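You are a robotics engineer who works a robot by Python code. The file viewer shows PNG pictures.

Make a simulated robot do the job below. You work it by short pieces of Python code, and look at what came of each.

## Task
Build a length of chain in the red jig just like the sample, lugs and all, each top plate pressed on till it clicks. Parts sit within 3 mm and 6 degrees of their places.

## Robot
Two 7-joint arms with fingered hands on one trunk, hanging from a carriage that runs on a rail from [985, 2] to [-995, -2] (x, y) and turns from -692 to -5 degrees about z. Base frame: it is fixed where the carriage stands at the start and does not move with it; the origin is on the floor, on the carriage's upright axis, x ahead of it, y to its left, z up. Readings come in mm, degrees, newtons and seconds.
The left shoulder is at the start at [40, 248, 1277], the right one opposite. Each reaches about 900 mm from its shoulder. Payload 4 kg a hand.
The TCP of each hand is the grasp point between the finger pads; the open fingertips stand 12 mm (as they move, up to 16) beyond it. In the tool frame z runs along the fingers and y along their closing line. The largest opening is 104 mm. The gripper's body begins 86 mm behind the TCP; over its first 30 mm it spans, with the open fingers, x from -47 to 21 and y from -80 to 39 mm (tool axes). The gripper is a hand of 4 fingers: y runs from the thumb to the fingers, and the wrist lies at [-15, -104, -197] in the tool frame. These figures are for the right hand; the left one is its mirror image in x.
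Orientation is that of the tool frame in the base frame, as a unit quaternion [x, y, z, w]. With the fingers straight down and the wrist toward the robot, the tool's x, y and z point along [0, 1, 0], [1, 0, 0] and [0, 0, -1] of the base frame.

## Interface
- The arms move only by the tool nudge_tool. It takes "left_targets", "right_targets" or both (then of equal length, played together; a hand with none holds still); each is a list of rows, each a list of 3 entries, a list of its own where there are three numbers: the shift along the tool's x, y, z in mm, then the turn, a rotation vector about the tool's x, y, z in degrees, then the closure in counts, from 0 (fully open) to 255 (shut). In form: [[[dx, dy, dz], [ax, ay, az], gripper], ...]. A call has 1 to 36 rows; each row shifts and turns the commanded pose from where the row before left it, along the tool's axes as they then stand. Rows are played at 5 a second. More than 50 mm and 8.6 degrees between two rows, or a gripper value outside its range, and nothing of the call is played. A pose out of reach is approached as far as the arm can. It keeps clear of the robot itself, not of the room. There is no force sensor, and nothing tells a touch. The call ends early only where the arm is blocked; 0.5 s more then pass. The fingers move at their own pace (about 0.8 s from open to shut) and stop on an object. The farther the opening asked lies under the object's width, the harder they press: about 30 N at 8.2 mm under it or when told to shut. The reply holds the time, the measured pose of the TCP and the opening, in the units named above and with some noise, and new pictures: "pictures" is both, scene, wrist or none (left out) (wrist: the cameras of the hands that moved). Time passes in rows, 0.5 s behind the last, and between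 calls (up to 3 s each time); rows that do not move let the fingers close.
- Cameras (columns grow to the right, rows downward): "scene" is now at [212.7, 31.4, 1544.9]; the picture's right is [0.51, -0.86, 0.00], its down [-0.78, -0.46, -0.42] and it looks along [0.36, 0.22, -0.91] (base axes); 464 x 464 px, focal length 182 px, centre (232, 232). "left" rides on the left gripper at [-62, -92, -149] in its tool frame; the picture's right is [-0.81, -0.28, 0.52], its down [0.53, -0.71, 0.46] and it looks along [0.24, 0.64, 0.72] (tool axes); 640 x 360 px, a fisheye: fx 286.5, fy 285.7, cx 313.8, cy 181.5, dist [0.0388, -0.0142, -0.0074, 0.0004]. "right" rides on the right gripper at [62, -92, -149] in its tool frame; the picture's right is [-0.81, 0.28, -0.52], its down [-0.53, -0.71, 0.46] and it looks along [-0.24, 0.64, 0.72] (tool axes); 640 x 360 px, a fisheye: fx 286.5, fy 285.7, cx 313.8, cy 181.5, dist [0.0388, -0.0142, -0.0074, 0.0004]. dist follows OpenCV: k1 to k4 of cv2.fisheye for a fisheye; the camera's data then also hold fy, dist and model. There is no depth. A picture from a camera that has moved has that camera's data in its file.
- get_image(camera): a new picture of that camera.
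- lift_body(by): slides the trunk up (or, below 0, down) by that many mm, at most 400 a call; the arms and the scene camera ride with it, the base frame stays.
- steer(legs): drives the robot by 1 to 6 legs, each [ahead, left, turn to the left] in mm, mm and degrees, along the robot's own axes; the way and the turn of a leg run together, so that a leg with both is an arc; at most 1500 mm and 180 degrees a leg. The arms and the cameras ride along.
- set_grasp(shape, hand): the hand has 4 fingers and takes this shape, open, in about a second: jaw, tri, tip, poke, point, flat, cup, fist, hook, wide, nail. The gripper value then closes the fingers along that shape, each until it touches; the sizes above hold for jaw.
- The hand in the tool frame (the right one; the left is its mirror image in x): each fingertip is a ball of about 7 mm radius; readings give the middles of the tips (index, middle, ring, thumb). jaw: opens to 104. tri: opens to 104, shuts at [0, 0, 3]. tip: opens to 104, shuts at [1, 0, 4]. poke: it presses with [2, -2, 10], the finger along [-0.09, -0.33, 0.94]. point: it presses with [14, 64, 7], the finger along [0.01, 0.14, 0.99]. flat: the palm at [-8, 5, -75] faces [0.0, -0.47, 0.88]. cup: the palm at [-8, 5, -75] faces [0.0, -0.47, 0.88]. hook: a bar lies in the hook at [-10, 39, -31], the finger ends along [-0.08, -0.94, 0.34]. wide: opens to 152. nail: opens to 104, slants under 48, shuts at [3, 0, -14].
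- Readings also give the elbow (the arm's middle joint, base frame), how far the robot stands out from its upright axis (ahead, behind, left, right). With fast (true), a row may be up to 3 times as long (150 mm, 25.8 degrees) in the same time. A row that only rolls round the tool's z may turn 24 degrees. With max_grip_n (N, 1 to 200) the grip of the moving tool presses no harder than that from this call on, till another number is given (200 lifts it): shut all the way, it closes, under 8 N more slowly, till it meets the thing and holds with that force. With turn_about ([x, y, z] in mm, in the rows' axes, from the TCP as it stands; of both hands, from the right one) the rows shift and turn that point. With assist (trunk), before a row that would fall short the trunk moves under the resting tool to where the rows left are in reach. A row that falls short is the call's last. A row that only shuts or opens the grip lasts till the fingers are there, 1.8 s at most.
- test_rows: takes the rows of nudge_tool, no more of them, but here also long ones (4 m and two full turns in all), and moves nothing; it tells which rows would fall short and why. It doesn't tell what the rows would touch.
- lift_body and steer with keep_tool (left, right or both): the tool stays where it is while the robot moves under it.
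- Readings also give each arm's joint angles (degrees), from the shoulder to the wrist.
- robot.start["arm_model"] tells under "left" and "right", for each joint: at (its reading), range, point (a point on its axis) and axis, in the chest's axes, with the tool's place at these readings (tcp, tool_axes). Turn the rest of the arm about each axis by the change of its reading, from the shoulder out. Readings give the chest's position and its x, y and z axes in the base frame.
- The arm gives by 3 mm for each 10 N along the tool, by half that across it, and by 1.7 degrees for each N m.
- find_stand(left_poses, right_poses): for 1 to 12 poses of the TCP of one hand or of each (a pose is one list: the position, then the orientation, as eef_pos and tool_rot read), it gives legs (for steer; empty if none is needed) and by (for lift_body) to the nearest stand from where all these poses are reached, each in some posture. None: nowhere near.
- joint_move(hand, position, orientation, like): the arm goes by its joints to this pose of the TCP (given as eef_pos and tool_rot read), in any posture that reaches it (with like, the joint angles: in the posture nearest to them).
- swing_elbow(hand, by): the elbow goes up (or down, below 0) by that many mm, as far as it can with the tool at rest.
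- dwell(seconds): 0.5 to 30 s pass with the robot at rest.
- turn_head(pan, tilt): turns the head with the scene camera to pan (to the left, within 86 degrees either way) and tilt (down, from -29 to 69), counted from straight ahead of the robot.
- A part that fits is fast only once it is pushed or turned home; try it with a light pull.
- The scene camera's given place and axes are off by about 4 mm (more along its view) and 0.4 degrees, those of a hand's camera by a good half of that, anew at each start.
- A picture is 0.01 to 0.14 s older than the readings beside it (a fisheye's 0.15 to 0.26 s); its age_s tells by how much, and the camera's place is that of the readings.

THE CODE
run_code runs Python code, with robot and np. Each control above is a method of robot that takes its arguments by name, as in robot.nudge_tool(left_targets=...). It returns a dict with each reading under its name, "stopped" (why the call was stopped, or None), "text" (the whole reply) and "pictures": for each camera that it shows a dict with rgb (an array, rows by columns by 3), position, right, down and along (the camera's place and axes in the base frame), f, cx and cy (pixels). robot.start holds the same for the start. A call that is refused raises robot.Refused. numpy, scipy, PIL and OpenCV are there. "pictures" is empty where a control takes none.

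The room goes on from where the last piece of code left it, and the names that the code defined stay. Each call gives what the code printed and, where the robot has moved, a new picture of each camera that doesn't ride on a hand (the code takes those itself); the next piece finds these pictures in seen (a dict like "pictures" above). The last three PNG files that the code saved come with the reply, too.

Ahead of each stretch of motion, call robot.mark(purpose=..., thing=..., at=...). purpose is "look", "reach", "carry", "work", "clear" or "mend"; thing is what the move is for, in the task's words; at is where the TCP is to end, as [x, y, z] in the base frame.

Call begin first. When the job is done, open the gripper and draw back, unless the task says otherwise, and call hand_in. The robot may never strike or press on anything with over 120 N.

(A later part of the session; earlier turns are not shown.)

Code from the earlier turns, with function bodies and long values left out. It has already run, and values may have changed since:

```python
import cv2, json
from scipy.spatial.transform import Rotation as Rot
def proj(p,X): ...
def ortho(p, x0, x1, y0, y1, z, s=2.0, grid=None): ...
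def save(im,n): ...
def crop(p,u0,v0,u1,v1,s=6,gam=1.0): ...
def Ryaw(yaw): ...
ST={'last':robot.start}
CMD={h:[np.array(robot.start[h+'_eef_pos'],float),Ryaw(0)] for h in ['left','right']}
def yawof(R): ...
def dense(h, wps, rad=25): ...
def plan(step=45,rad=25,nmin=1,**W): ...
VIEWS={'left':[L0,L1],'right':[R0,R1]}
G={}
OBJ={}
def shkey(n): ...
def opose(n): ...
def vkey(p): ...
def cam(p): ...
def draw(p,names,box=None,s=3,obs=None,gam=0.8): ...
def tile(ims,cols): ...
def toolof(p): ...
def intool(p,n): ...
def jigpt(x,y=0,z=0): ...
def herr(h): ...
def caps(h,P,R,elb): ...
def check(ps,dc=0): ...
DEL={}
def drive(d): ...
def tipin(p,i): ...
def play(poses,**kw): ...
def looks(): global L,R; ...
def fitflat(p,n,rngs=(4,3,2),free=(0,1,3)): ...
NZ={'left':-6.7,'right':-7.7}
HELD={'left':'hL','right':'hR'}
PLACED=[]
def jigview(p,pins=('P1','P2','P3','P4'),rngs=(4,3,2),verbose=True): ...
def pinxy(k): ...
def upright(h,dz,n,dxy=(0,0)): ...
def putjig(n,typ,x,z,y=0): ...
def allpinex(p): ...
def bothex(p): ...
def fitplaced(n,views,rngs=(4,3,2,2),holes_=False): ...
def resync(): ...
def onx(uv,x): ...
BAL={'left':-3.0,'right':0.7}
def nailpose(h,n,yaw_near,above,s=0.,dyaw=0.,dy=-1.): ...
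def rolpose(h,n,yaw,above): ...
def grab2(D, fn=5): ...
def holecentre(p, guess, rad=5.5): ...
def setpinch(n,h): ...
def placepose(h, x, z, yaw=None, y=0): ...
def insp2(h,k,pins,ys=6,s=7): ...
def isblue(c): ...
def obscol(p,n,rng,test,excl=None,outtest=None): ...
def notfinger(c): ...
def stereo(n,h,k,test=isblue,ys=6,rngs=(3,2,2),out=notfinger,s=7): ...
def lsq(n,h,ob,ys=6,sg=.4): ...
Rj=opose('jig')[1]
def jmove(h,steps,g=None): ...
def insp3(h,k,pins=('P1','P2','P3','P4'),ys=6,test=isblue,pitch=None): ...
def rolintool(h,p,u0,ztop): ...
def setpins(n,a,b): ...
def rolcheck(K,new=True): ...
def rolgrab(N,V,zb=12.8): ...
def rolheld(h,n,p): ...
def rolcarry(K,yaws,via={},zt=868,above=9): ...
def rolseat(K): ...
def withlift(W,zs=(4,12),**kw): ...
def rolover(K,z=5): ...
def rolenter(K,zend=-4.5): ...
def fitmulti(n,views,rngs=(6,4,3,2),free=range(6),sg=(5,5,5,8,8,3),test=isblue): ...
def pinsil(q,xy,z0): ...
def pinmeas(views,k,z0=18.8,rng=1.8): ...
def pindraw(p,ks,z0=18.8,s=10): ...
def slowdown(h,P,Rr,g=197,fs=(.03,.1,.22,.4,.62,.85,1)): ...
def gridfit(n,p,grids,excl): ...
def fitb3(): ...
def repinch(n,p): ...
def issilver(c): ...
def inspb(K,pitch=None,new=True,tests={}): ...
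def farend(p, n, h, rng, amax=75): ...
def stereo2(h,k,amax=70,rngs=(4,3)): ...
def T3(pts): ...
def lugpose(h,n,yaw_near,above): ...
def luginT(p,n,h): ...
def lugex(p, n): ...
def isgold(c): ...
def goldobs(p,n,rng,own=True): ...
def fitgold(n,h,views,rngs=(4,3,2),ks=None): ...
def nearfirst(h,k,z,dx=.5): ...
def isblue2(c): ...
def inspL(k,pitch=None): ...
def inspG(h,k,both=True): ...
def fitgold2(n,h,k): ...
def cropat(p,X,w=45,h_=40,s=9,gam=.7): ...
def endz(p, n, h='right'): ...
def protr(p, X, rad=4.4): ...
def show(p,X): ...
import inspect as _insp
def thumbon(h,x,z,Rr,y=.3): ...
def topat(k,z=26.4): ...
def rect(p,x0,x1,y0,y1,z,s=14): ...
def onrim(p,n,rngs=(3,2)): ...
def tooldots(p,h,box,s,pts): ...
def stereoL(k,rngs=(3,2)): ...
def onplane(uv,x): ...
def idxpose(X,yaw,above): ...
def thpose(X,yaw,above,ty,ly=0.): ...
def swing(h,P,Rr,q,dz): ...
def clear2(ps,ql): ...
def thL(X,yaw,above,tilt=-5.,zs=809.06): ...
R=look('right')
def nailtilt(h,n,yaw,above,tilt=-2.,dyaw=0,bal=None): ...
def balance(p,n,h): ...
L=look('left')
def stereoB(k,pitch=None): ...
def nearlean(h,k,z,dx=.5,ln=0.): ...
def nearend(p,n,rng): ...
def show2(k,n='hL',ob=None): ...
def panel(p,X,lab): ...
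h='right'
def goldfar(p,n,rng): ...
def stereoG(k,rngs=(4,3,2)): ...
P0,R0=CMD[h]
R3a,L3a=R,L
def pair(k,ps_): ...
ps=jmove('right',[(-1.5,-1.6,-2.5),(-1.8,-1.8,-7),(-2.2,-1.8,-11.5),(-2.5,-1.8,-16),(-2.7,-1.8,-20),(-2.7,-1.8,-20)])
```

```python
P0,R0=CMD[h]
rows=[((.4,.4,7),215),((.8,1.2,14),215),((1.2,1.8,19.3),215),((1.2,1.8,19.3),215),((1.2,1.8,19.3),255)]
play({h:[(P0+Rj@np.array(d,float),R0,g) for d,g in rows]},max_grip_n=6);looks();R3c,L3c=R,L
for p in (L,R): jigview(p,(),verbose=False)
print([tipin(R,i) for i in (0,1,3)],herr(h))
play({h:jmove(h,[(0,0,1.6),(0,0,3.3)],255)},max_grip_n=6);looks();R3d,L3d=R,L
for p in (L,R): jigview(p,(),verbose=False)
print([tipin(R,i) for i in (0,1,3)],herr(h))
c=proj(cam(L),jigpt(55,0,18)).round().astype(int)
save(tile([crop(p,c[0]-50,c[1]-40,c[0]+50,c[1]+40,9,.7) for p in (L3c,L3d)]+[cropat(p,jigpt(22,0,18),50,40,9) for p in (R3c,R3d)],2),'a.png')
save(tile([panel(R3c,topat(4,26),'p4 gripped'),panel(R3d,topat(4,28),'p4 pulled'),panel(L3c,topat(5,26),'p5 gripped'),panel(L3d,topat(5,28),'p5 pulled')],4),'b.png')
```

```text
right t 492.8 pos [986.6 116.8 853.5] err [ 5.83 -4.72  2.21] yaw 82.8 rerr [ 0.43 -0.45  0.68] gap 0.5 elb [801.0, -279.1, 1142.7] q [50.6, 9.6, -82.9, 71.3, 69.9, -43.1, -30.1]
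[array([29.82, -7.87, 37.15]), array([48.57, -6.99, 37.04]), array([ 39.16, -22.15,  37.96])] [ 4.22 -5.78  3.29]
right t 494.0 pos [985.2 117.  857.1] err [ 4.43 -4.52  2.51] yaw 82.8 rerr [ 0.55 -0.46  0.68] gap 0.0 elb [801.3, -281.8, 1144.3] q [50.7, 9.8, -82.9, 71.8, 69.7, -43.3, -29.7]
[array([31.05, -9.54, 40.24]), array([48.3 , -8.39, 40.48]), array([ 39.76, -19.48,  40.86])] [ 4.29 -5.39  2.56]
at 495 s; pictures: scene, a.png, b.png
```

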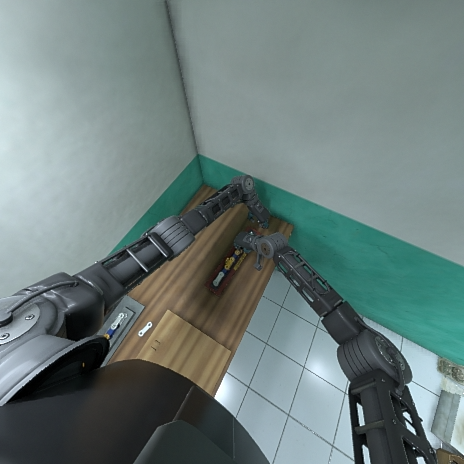

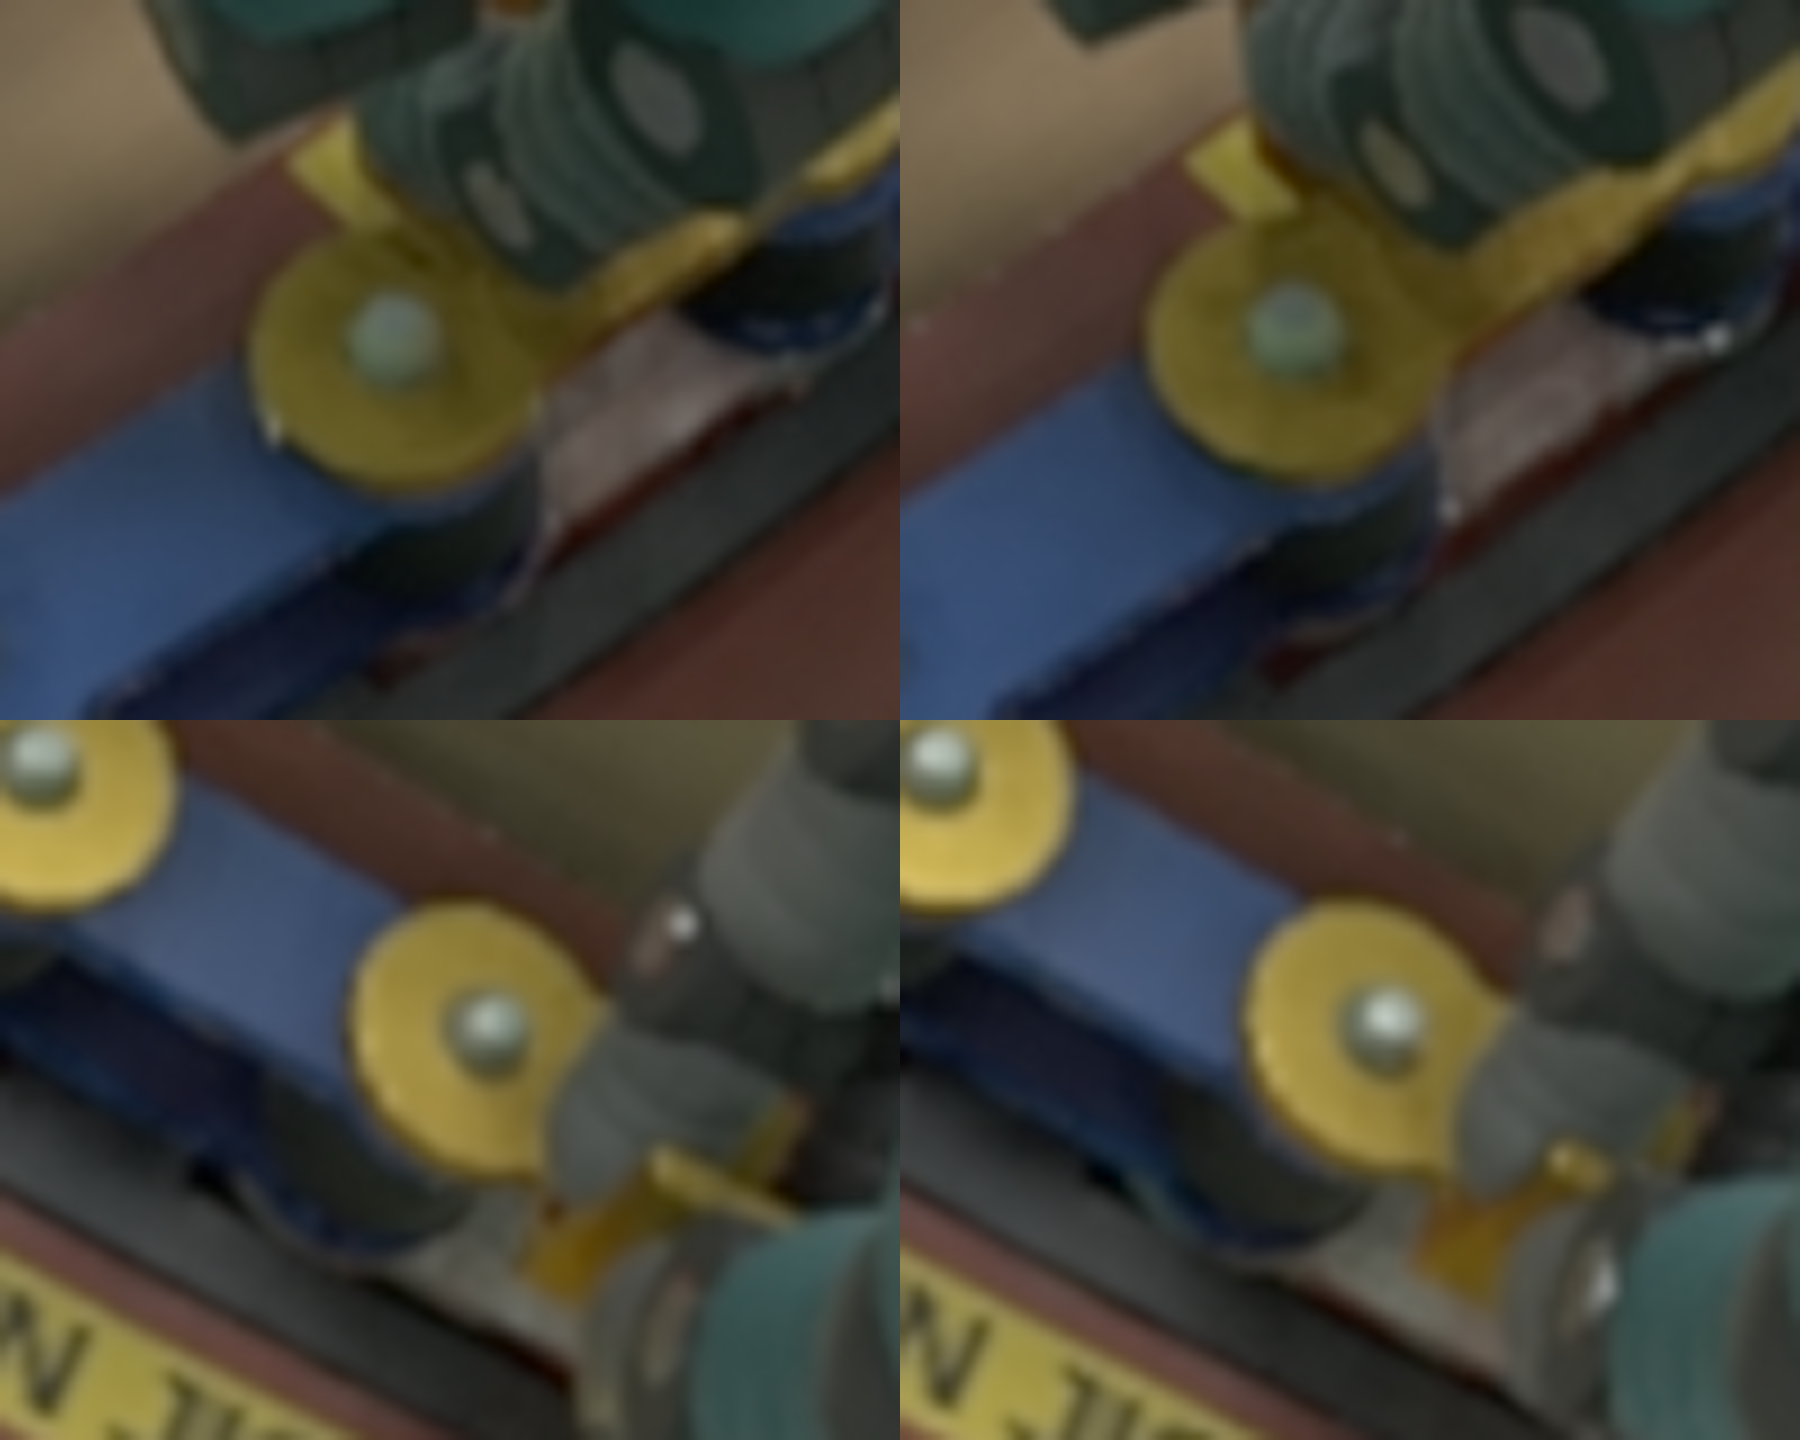

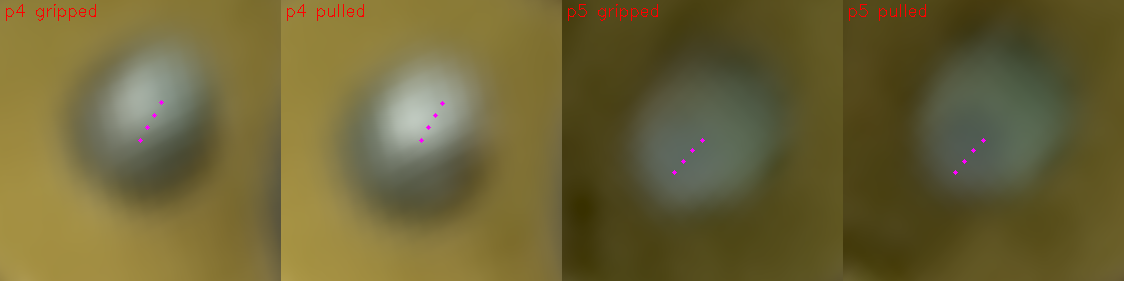

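```python
h='right';P0,R0=CMD[h]
print(P0,herr(h))
robot.mark(purpose='clear',thing='top plate with lug (third)',at=(P0+[0,0,28]).round().tolist())
p1=P0+[0,0,-3.6]
r=play({h:[(P0+[0,0,-2],R0,255),(p1,R0,255),(p1,R0,190),(p1,R0,190),(p1+[0,0,12],R0,190),(p1+[0,0,32],R0,190)]},max_grip_n=6)
r=looks()
print(r['text'])
save(tile([L['rgb'],R['rgb']]),'a.png') if False else None
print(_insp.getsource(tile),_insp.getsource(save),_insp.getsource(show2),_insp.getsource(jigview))
```

```text
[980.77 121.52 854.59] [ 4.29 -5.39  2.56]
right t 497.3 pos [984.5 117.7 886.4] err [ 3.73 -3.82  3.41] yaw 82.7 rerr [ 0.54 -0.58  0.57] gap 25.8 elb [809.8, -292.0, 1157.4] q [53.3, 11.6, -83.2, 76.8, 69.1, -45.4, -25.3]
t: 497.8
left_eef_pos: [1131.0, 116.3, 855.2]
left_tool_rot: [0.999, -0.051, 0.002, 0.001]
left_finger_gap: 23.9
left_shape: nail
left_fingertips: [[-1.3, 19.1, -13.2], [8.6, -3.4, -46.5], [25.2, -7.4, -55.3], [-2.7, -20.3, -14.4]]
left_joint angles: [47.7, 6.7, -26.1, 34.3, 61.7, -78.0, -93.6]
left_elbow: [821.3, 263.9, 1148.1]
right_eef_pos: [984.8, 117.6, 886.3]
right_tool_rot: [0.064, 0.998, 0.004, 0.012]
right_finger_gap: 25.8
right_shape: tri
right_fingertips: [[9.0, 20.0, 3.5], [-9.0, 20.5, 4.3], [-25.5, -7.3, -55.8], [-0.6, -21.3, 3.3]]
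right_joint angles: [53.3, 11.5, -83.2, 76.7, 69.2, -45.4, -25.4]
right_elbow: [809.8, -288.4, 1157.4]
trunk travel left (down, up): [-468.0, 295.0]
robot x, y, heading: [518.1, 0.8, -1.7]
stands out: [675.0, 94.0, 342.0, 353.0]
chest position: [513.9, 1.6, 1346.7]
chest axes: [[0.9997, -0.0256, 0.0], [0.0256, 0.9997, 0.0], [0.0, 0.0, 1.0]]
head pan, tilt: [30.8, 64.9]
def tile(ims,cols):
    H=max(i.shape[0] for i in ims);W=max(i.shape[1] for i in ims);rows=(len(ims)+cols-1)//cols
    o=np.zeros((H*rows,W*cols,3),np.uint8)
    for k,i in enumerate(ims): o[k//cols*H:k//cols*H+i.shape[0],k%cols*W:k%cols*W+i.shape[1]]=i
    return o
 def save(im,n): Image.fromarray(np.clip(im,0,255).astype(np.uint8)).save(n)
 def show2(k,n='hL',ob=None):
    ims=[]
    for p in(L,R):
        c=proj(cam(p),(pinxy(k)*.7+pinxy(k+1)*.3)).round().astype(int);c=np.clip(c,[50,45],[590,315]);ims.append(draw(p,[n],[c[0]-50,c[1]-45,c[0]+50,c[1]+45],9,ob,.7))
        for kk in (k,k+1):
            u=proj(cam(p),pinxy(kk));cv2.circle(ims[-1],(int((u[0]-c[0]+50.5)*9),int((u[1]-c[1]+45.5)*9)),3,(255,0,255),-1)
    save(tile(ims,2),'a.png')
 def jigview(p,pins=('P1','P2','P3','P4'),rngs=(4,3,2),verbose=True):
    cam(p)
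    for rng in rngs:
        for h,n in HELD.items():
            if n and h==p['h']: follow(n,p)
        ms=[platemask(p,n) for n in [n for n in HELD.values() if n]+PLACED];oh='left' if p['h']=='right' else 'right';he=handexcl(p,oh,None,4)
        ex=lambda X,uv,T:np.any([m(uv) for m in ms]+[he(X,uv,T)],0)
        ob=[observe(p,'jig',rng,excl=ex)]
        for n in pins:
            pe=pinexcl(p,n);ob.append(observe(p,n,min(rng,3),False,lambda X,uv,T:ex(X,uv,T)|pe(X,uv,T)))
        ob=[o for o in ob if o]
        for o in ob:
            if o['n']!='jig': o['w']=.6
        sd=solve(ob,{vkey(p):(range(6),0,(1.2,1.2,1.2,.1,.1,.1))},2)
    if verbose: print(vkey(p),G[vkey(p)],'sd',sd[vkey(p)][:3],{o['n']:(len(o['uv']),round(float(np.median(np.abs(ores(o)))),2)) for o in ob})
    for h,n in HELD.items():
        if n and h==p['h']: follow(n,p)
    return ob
at 498 s; pictures: scene
```

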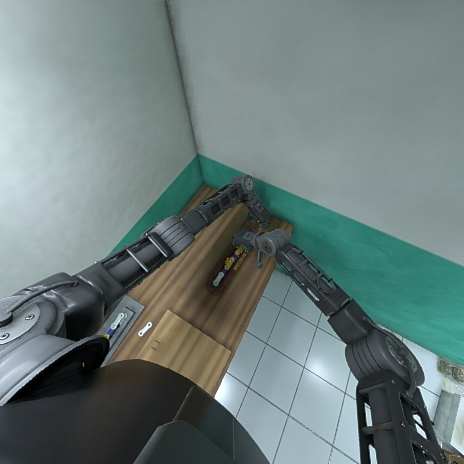

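```python
save(tile([crop(L,[160,40,520,320],2) if False else cv2.resize(L['rgb'],None,fx=2,fy=2,interpolation=cv2.INTER_CUBIC),cv2.resize(R['rgb'],None,fx=2,fy=2,interpolation=cv2.INTER_CUBIC)],1),'a.png')
print(G['t2'],OBJ['t2'] if 't2' in OBJ else None)
print(list(VIEWS.keys())[-10:])
```

```text
[522.31 302.07   0.   -13.19   0.     0.  ] {'typ': 'top', 's': 0}
['left', 'right']
at 498 s; pictures: a.png
```

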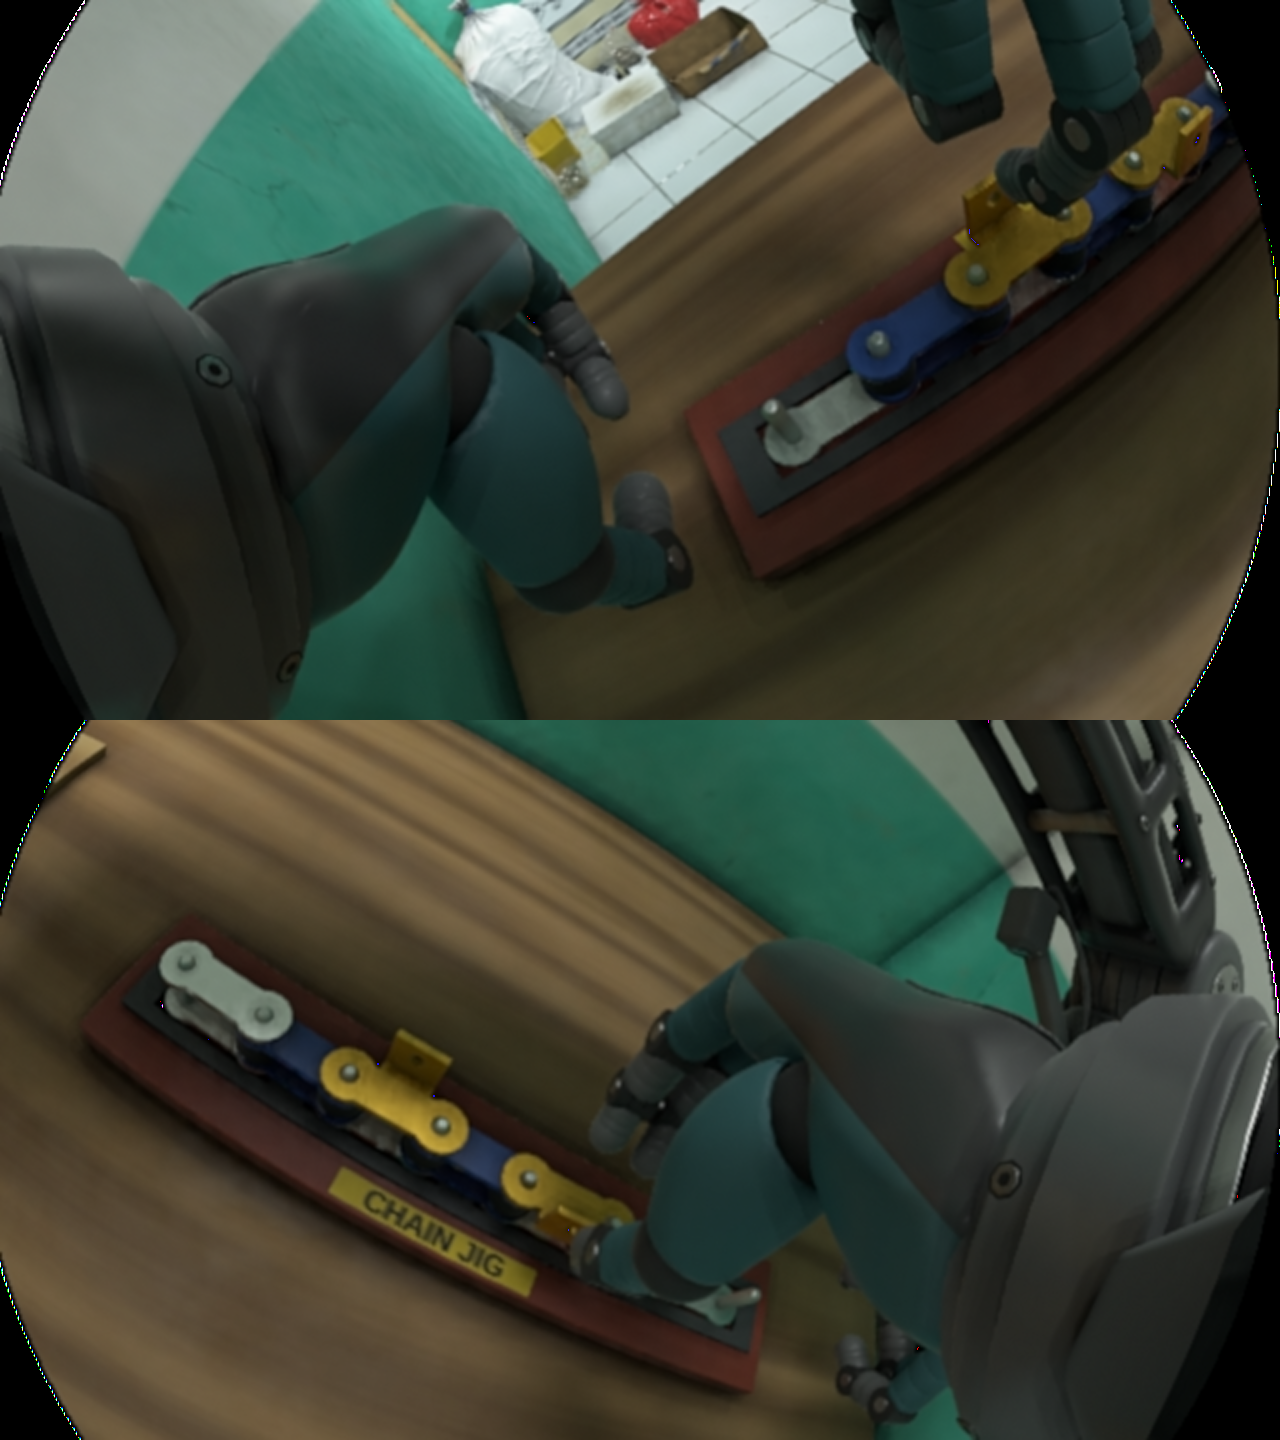

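```python
r=ST['last'];chest=np.array(r['chest position']);ql=np.array(r['left_joint angles'])
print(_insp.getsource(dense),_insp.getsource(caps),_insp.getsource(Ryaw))
cx=chest[0]
for dxl,yl in [(530,230),(560,230),(500,230),(560,280),(530,280)]:
  for dz in [0,-40]:
    P0,R0=CMD['left'];Pr,Rr_=CMD['right']
    WL=[(P0+[-8,8,28],R0,197),(np.array([cx+dxl+20,(yl+116)/2+10,888]),Ryaw(-45),197),(np.array([cx+dxl,yl,880]),Ryaw(8),197)]
    WR=[(Pr+[-50,-35,5],Rr_,190),(np.array([cx+335,25,885]),Ryaw(85),190)]
    ps=plan(left=WL,right=WR)
    q0=ql
    if dz: q0,e0=swing('left',P0,R0,ql,dz);print('swing',e0.round())
    print('---',dxl,yl,dz,len(ps['left']));clear2(ps,q0)
```

```text
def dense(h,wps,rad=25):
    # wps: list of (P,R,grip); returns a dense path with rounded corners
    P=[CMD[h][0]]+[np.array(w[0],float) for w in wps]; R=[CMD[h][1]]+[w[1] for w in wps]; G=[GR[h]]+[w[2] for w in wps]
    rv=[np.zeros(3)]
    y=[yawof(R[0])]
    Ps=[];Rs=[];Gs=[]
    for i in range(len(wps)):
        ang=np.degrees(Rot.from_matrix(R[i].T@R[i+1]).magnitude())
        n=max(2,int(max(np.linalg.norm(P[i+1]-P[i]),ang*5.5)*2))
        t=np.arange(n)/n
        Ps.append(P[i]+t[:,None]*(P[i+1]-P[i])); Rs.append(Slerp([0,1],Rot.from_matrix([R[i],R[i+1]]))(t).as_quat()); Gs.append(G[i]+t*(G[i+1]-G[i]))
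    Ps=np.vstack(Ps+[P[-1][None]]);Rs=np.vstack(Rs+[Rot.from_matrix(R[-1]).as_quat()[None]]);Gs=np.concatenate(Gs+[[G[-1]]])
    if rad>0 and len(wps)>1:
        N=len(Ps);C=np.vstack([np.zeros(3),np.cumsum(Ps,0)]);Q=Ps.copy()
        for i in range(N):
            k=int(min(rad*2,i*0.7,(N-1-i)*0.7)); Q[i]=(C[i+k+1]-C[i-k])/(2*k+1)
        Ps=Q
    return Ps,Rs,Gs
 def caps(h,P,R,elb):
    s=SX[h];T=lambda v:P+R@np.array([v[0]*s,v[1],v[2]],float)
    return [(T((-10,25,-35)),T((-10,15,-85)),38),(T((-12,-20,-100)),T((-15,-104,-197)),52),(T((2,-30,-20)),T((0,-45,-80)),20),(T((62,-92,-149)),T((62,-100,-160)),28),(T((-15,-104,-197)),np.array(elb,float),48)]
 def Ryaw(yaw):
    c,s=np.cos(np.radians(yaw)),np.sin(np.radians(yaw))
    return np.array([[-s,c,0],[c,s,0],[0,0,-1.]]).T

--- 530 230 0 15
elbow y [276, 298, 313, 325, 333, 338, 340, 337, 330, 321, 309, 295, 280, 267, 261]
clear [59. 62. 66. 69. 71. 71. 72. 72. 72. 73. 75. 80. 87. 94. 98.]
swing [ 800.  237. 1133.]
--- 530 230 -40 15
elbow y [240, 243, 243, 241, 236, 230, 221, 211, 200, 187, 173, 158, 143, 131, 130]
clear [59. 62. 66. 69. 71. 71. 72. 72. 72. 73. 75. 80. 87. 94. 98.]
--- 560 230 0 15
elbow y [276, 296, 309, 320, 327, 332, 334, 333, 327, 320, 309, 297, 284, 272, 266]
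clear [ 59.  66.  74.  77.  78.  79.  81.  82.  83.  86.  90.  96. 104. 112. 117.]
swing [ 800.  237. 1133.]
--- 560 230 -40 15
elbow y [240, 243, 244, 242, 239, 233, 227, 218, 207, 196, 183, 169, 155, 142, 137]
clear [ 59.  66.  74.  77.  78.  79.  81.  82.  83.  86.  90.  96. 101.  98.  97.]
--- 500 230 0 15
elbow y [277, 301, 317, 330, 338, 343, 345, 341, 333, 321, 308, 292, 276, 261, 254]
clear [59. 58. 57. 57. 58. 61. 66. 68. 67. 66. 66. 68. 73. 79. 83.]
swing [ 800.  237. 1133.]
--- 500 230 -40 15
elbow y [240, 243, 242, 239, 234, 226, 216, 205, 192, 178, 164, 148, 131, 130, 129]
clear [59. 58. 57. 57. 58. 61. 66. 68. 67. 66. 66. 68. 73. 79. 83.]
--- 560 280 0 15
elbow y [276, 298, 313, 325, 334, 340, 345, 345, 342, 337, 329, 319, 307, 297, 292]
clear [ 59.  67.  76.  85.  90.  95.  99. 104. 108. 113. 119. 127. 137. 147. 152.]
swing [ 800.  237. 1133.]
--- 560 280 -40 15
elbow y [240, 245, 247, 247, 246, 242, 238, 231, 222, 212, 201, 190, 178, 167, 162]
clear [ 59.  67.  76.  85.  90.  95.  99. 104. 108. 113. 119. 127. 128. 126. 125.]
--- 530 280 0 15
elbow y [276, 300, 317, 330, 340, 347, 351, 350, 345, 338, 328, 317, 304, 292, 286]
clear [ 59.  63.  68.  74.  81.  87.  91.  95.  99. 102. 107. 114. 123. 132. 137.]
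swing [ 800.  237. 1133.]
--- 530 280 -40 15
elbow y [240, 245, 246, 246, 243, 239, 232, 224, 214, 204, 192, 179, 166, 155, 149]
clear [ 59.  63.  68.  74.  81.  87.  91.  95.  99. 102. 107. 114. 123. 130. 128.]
at 498 s; pictures: none, as the robot has not moved
```

```python
P0,R0=CMD['left'];Pr,Rr_=CMD['right']
WL=[(P0+[-6,10,30],R0,197),(np.array([cx+560,205,890]),Ryaw(-45),197),(np.array([cx+515,272,872]),Ryaw(8),197)]
WR=[(Pr+[-50,-35,3],Rr_,190),(np.array([cx+335,25,880]),Ryaw(85),190)]
ps=plan(left=WL,right=WR);check(ps);clear2(ps,ql)
print([ (p.round().tolist(),round(yawof(r_))) for p,r_,g in ps['left']])
```

```text
left q [ -2.   6.  -1. 105.  -1. -66.  11.] elb [574.0, 281.0, 1023.0] max elbow y 348.0 ikerr 0.0
right q [ 46.  36. -87. 110.  55. -45. -11.] elb [756.0, -411.0, 1151.0] max elbow y -293.0 ikerr 0.0
rows 15 clear [ 61.  67.  73.  79.  87.  90.  94.  96.  97.  99. 102. 106. 112. 119. 122.]
every row is in reach
elbow y [276, 299, 315, 328, 337, 344, 348, 348, 344, 336, 327, 314, 300, 287, 281]
clear [ 61.  67.  73.  79.  87.  90.  94.  96.  97.  99. 102. 106. 112. 119. 122.]
[([1127.0, 123.0, 876.0], -96), ([1119.0, 136.0, 886.0], -90), ([1111.0, 148.0, 886.0], -82), ([1103.0, 160.0, 887.0], -74), ([1095.0, 173.0, 888.0], -66), ([1087.0, 185.0, 889.0], -58), ([1079.0, 197.0, 890.0], -50), ([1071.0, 209.0, 889.0], -42), ([1064.0, 219.0, 886.0], -34), ([1058.0, 229.0, 884.0], -26), ([1051.0, 239.0, 881.0], -18), ([1044.0, 249.0, 878.0], -10), ([1037.0, 259.0, 875.0], -2), ([1032.0, 268.0, 873.0], 5), ([1029.0, 272.0, 872.0], 8)]
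at 498 s; pictures: scene
```

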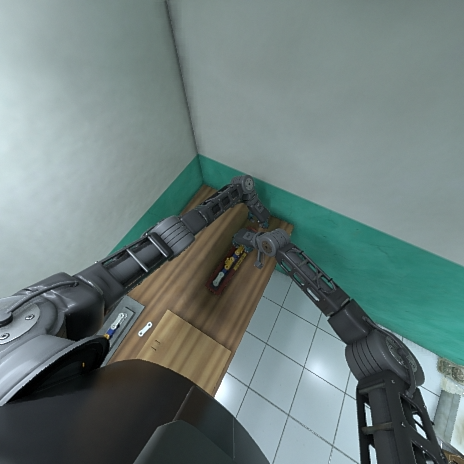

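```python
robot.mark(purpose='reach',thing='last top plate',at=[495,275,872])
r=play(ps,max_grip_n=6)
print(r['left_elbow'],r['stands out'])
assert r['stopped'] is None and r['left_elbow'][1]<380
r=drive(-525)
r=looks();chest=np.array(r['chest position'])
save(tile([cv2.resize(L['rgb'],None,fx=2,fy=2,interpolation=cv2.INTER_CUBIC),cv2.resize(R['rgb'],None,fx=2,fy=2,interpolation=cv2.INTER_CUBIC)],1),'a.png')
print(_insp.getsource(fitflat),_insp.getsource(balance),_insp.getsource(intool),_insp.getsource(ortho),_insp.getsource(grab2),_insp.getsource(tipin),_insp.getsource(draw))
```

```text
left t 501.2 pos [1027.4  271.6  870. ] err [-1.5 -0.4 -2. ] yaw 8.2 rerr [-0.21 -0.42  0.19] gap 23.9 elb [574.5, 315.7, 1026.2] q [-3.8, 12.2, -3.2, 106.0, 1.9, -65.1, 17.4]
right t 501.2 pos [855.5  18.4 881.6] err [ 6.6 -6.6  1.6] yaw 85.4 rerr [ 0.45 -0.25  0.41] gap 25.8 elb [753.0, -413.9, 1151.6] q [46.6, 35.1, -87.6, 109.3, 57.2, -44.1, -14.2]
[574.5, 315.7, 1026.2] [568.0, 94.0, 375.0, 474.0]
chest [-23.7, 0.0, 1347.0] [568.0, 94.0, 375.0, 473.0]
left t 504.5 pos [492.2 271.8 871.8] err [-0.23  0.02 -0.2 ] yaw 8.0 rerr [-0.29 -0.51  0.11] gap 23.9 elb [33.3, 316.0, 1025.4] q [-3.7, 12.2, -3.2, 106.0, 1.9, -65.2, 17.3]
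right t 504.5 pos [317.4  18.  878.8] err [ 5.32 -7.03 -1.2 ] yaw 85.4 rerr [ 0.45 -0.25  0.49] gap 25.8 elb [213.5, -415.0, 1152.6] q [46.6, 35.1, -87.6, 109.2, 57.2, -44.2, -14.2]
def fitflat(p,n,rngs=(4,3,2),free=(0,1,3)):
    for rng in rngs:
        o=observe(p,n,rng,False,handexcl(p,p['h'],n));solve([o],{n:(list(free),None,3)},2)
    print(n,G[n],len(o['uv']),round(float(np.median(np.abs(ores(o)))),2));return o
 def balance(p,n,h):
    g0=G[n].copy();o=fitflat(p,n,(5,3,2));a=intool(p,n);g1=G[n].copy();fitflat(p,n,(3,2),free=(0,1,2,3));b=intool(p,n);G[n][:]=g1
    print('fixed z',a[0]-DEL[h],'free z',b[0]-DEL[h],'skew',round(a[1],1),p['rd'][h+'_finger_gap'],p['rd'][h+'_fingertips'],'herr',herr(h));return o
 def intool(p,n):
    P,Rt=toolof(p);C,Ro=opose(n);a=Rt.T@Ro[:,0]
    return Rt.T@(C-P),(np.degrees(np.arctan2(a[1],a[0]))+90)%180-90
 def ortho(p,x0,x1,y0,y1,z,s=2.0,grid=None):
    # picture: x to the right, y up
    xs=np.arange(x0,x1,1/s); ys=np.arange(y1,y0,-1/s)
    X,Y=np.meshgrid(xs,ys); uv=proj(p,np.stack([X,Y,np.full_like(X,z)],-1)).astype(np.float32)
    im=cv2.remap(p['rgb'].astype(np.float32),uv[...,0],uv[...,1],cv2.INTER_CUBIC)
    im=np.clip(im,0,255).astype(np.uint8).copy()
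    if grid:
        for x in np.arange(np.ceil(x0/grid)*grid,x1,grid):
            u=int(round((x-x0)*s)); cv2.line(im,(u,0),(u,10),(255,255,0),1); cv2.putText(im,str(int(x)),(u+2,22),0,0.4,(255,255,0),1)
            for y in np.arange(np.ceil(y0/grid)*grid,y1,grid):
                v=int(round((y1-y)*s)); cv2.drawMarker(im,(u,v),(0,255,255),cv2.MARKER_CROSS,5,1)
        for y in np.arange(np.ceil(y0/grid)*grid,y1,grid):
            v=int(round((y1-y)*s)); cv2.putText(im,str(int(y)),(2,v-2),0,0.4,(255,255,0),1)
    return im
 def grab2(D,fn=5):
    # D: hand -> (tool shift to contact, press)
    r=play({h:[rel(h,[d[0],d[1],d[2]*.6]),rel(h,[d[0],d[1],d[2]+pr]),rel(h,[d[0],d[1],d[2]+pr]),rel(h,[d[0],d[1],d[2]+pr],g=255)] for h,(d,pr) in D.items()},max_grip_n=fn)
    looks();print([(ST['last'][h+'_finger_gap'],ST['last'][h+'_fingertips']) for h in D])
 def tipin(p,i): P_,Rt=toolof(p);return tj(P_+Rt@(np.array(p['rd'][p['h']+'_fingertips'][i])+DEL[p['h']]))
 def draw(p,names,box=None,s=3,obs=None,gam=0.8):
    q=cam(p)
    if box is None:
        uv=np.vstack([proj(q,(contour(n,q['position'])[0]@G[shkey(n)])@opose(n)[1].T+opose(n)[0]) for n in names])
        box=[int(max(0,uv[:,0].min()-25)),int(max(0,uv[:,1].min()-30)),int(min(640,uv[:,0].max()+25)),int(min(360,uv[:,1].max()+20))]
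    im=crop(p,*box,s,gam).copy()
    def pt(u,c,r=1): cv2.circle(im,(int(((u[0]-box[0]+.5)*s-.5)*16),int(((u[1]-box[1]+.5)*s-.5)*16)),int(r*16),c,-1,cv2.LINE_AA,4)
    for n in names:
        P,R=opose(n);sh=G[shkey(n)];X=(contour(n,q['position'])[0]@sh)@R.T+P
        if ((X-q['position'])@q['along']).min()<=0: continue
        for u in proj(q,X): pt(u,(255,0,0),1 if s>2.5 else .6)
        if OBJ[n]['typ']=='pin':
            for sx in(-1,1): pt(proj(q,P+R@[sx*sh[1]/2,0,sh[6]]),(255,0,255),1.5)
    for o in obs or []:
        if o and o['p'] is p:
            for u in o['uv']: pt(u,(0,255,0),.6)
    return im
at 505 s; pictures: scene, a.png
```

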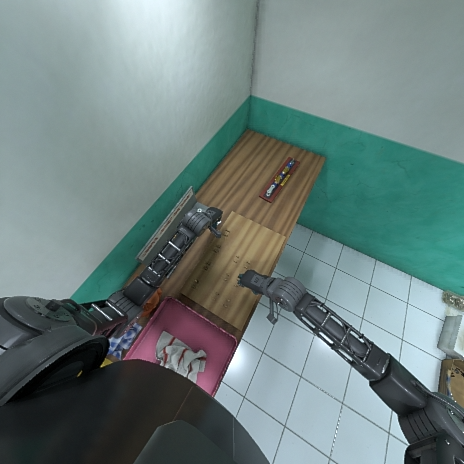

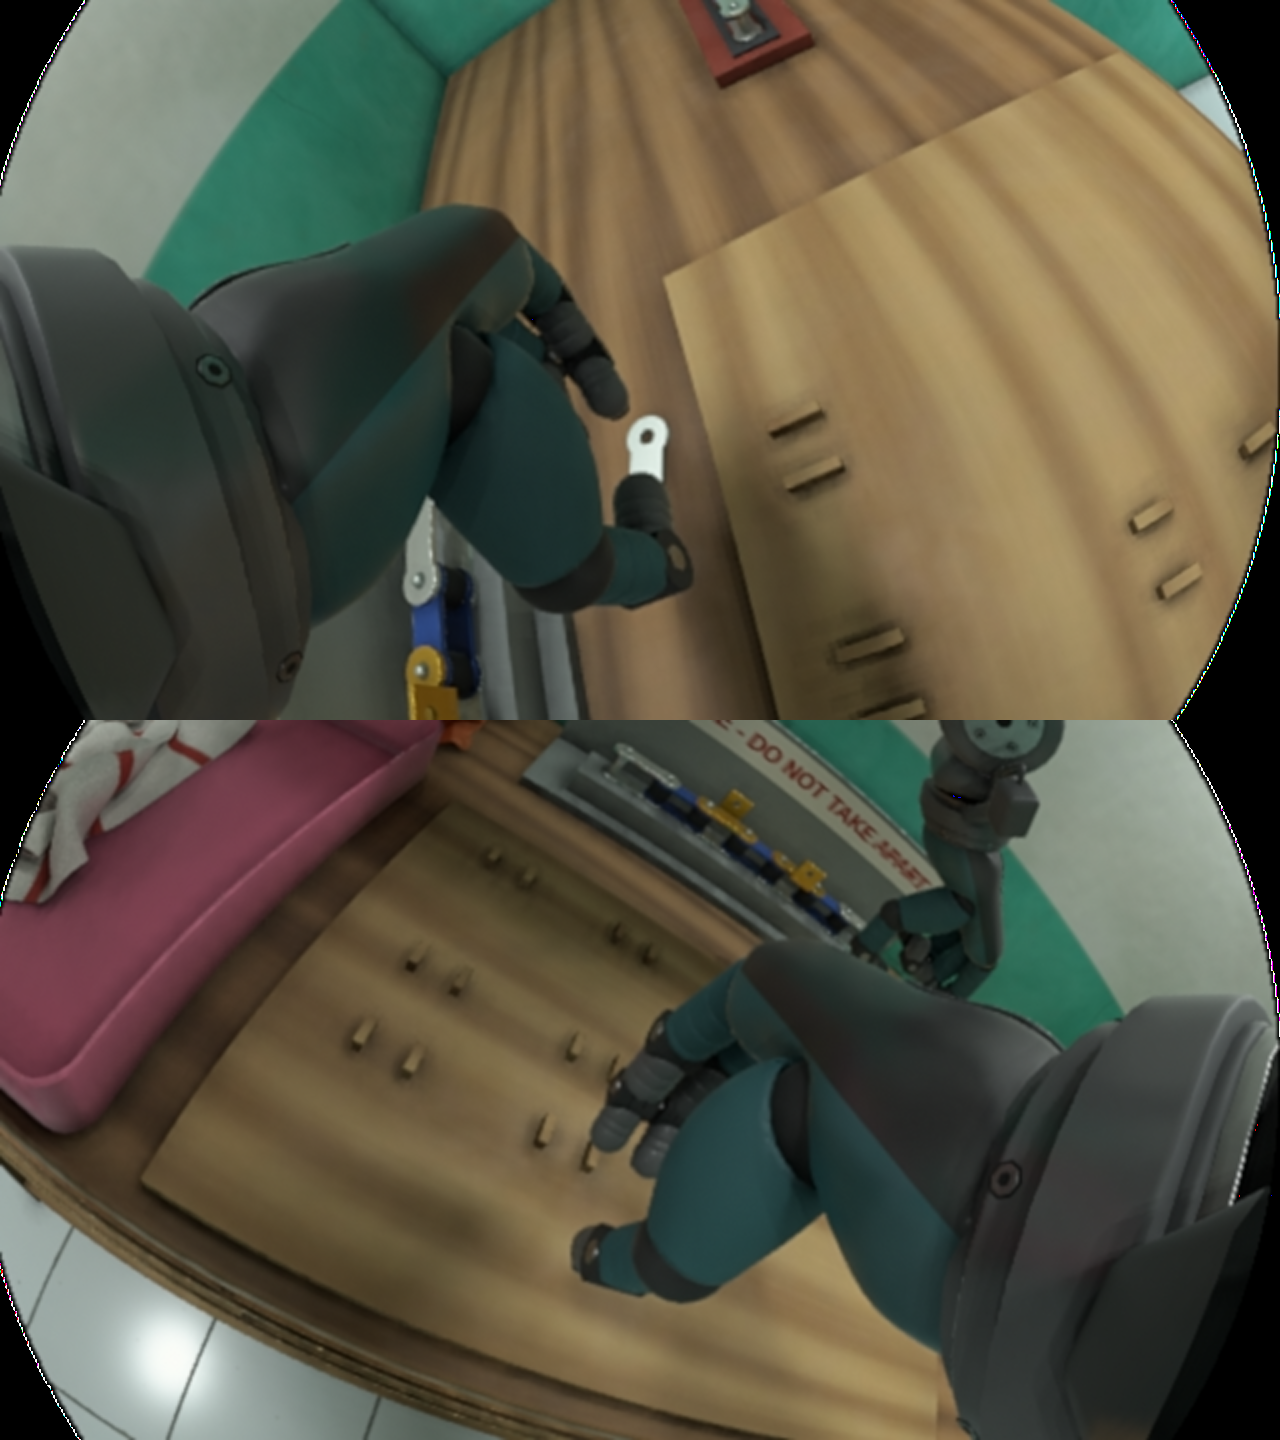

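```python
print(G[vkey(L)] if vkey(L) in G else None, DEL, BAL, NZ, G[shkey('t2')], opose('t2'))
q=cam(L);print(q['position'],L['position'])
o=fitflat(L,'t2',(6,4,3,2))
a=ortho(q,440,660,230,400,802,4,20);b=draw(L,['t2'],[280,180,380,290],6,[o])
save(tile([a,b],2),'a.png')
```

```text
None {'left': array([-0.65, -0.6 ,  0.01]), 'right': array([-0.89, -0.96,  0.06])} {'left': -3.0, 'right': 0.3} {'left': -6.7, 'right': -7.7} [ 1.   40.   10.39  8.09  3.73  2.31  0.  ] (array([522.31, 302.07, 800.  ]), array([[ 0.97,  0.23,  0.  ],
       [-0.23,  0.97, -0.  ],
       [-0.  ,  0.  ,  1.  ]]))
[ 406.82  200.35 1016.38] [ 407.3  197.2 1020.6]
t2 [522.25 300.04   0.   -13.62   0.     0.  ] 44 0.05
at 505 s; pictures: a.png
```

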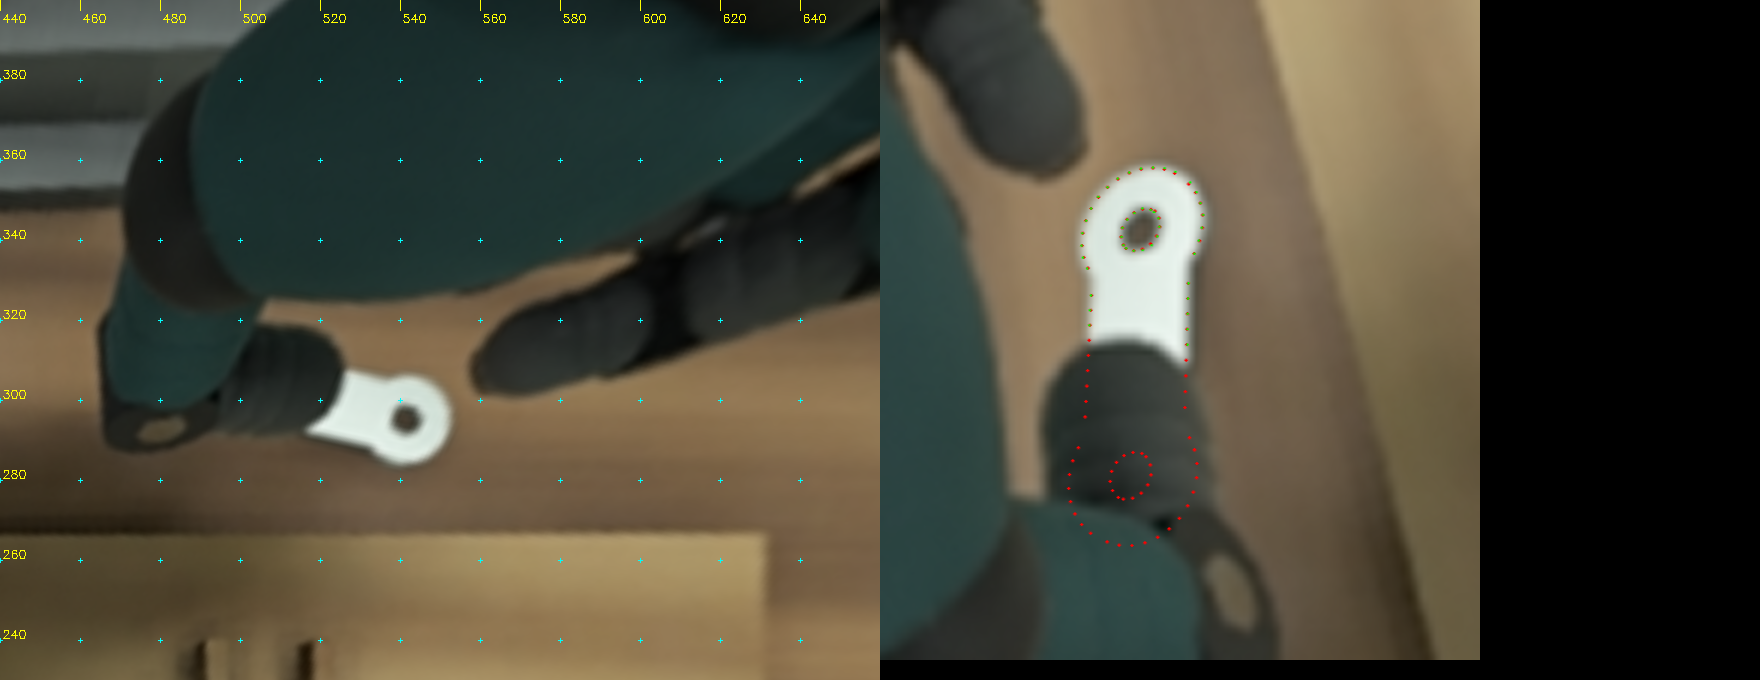

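```python
h='left'
C_,Ro=opose('t2');lobe=C_-20*Ro[:,0];nrm=Ro[:,1]
X0=lobe-19.5*nrm;print(lobe,X0)
P1,R1=thL(X0,8,9,zs=800);P1=P1-herr(h)*[1,1,0]
robot.mark(purpose='reach',thing='last top plate',at=P1.round().tolist())
ps=plan(step=25,left=[(P1+[0,0,22],R1,197),(P1,R1,197)]);check(ps)
r=play(ps,max_grip_n=6);r=looks()
o=fitflat(L,'t2',(5,3,2));q=cam(L);P_,Rt=toolof(L)
for i in (0,3): print('tip',i,P_+Rt@(np.array(L['rd']['left_fingertips'][i])+DEL[h]))
print(herr(h))
a=ortho(q,440,660,230,400,802,4,20);b=draw(L,['t2'],[270,170,390,320],5,[o])
save(tile([a,b],2),'a.png')
```

```text
[502.81 304.75 800.  ] [498.22 285.79 800.  ]
left q [  0.  12.  -4.  89.   1. -48.  17.] elb [48.0, 312.0, 1029.0] max elbow y 314.0 ikerr 0.0
right q [ 46.  35. -87. 110.  55. -45. -11.] elb [219.0, -411.0, 1151.0] max elbow y -411.0 ikerr 0.0
rows 5 clear [123. 127. 131. 131. 130.]
every row is in reach
left t 506.6 pos [519.3 294.  800.3] err [-1.45  0.08 -3.58] yaw 8.0 rerr [-0.32 -0.38 -0.06] gap 23.9 elb [48.6, 313.8, 1025.0] q [-1.5, 12.1, -3.0, 90.5, 1.1, -47.3, 17.0]
t2 [522.84 299.44   0.   -13.4    0.     0.  ] 14 0.17
tip 0 [537.22 291.79 815.83]
tip 3 [498.45 284.92 813.43]
[-0.83 -2.7  -2.9 ]
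at 507 s; pictures: scene, a.png
```

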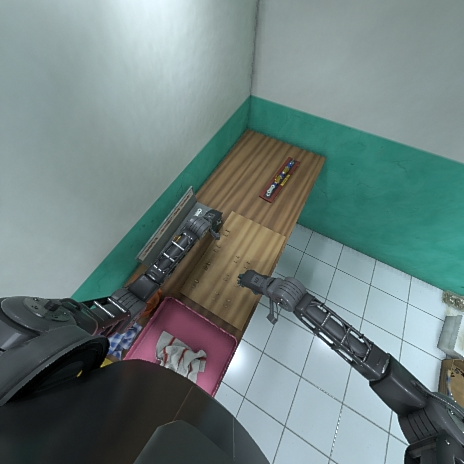

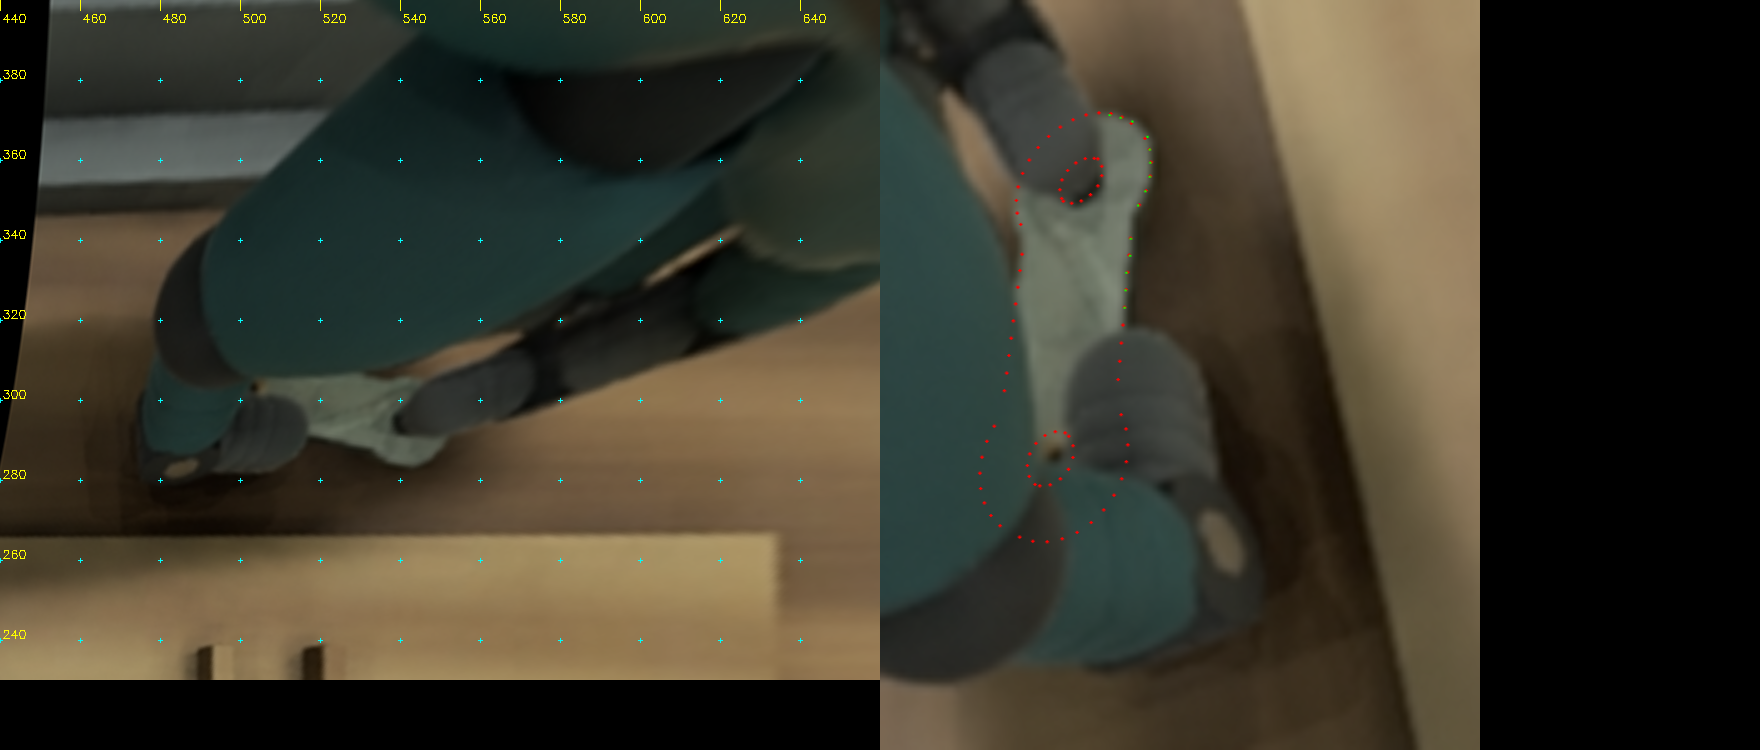

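```python
G['t2'][:]=[522.25,300.04,0,-13.6,0,0]
P0,R0=CMD[h];tv=np.array([-2.7,-20.3,-14.4]);T0=P0+R0@tv
def thp(d,dy): 
    Rn=Rot.from_euler('z',dy,degrees=True).as_matrix()@R0;return (T0+np.array(d,float)-Rn@tv,Rn,197)
rows=[thp([0,.5,-3.5],0),thp([0,1,-5.4],0)]+[thp([5.5*t,1+27.5*t,-5.4],20*t) for t in np.linspace(0,1,7)[1:]]
robot.mark(purpose='work',thing='last top plate',at=rows[-1][0].round().tolist())
r=play({h:rows},max_grip_n=6);r=looks()
q=cam(L);P_,Rt=toolof(L)
for i in (0,3): print('tip',i,P_+Rt@(np.array(L['rd']['left_fingertips'][i])+DEL[h]))
print(herr(h))
G['t2'][:]=[526,309,0,-45,0,0]
a=ortho(q,440,660,230,400,802,4,20);b=draw(L,['t2'],[270,170,390,320],5)
save(tile([a,b],2),'a.png')
```

```text
left t 509.1 pos [523.8 327.5 796.7] err [ 0.75 -1.72 -1.78] yaw 27.9 rerr [-0.26 -0.57 -0.19] gap 23.9 elb [59.1, 315.1, 1032.0] q [0.3, 12.3, -4.7, 88.2, -14.8, -53.2, 43.3]
tip 0 [537.94 332.97 812.82]
tip 3 [504.02 314.17 810.69]
[-1.05 -2.74 -0.63]
at 510 s; pictures: scene, a.png
```

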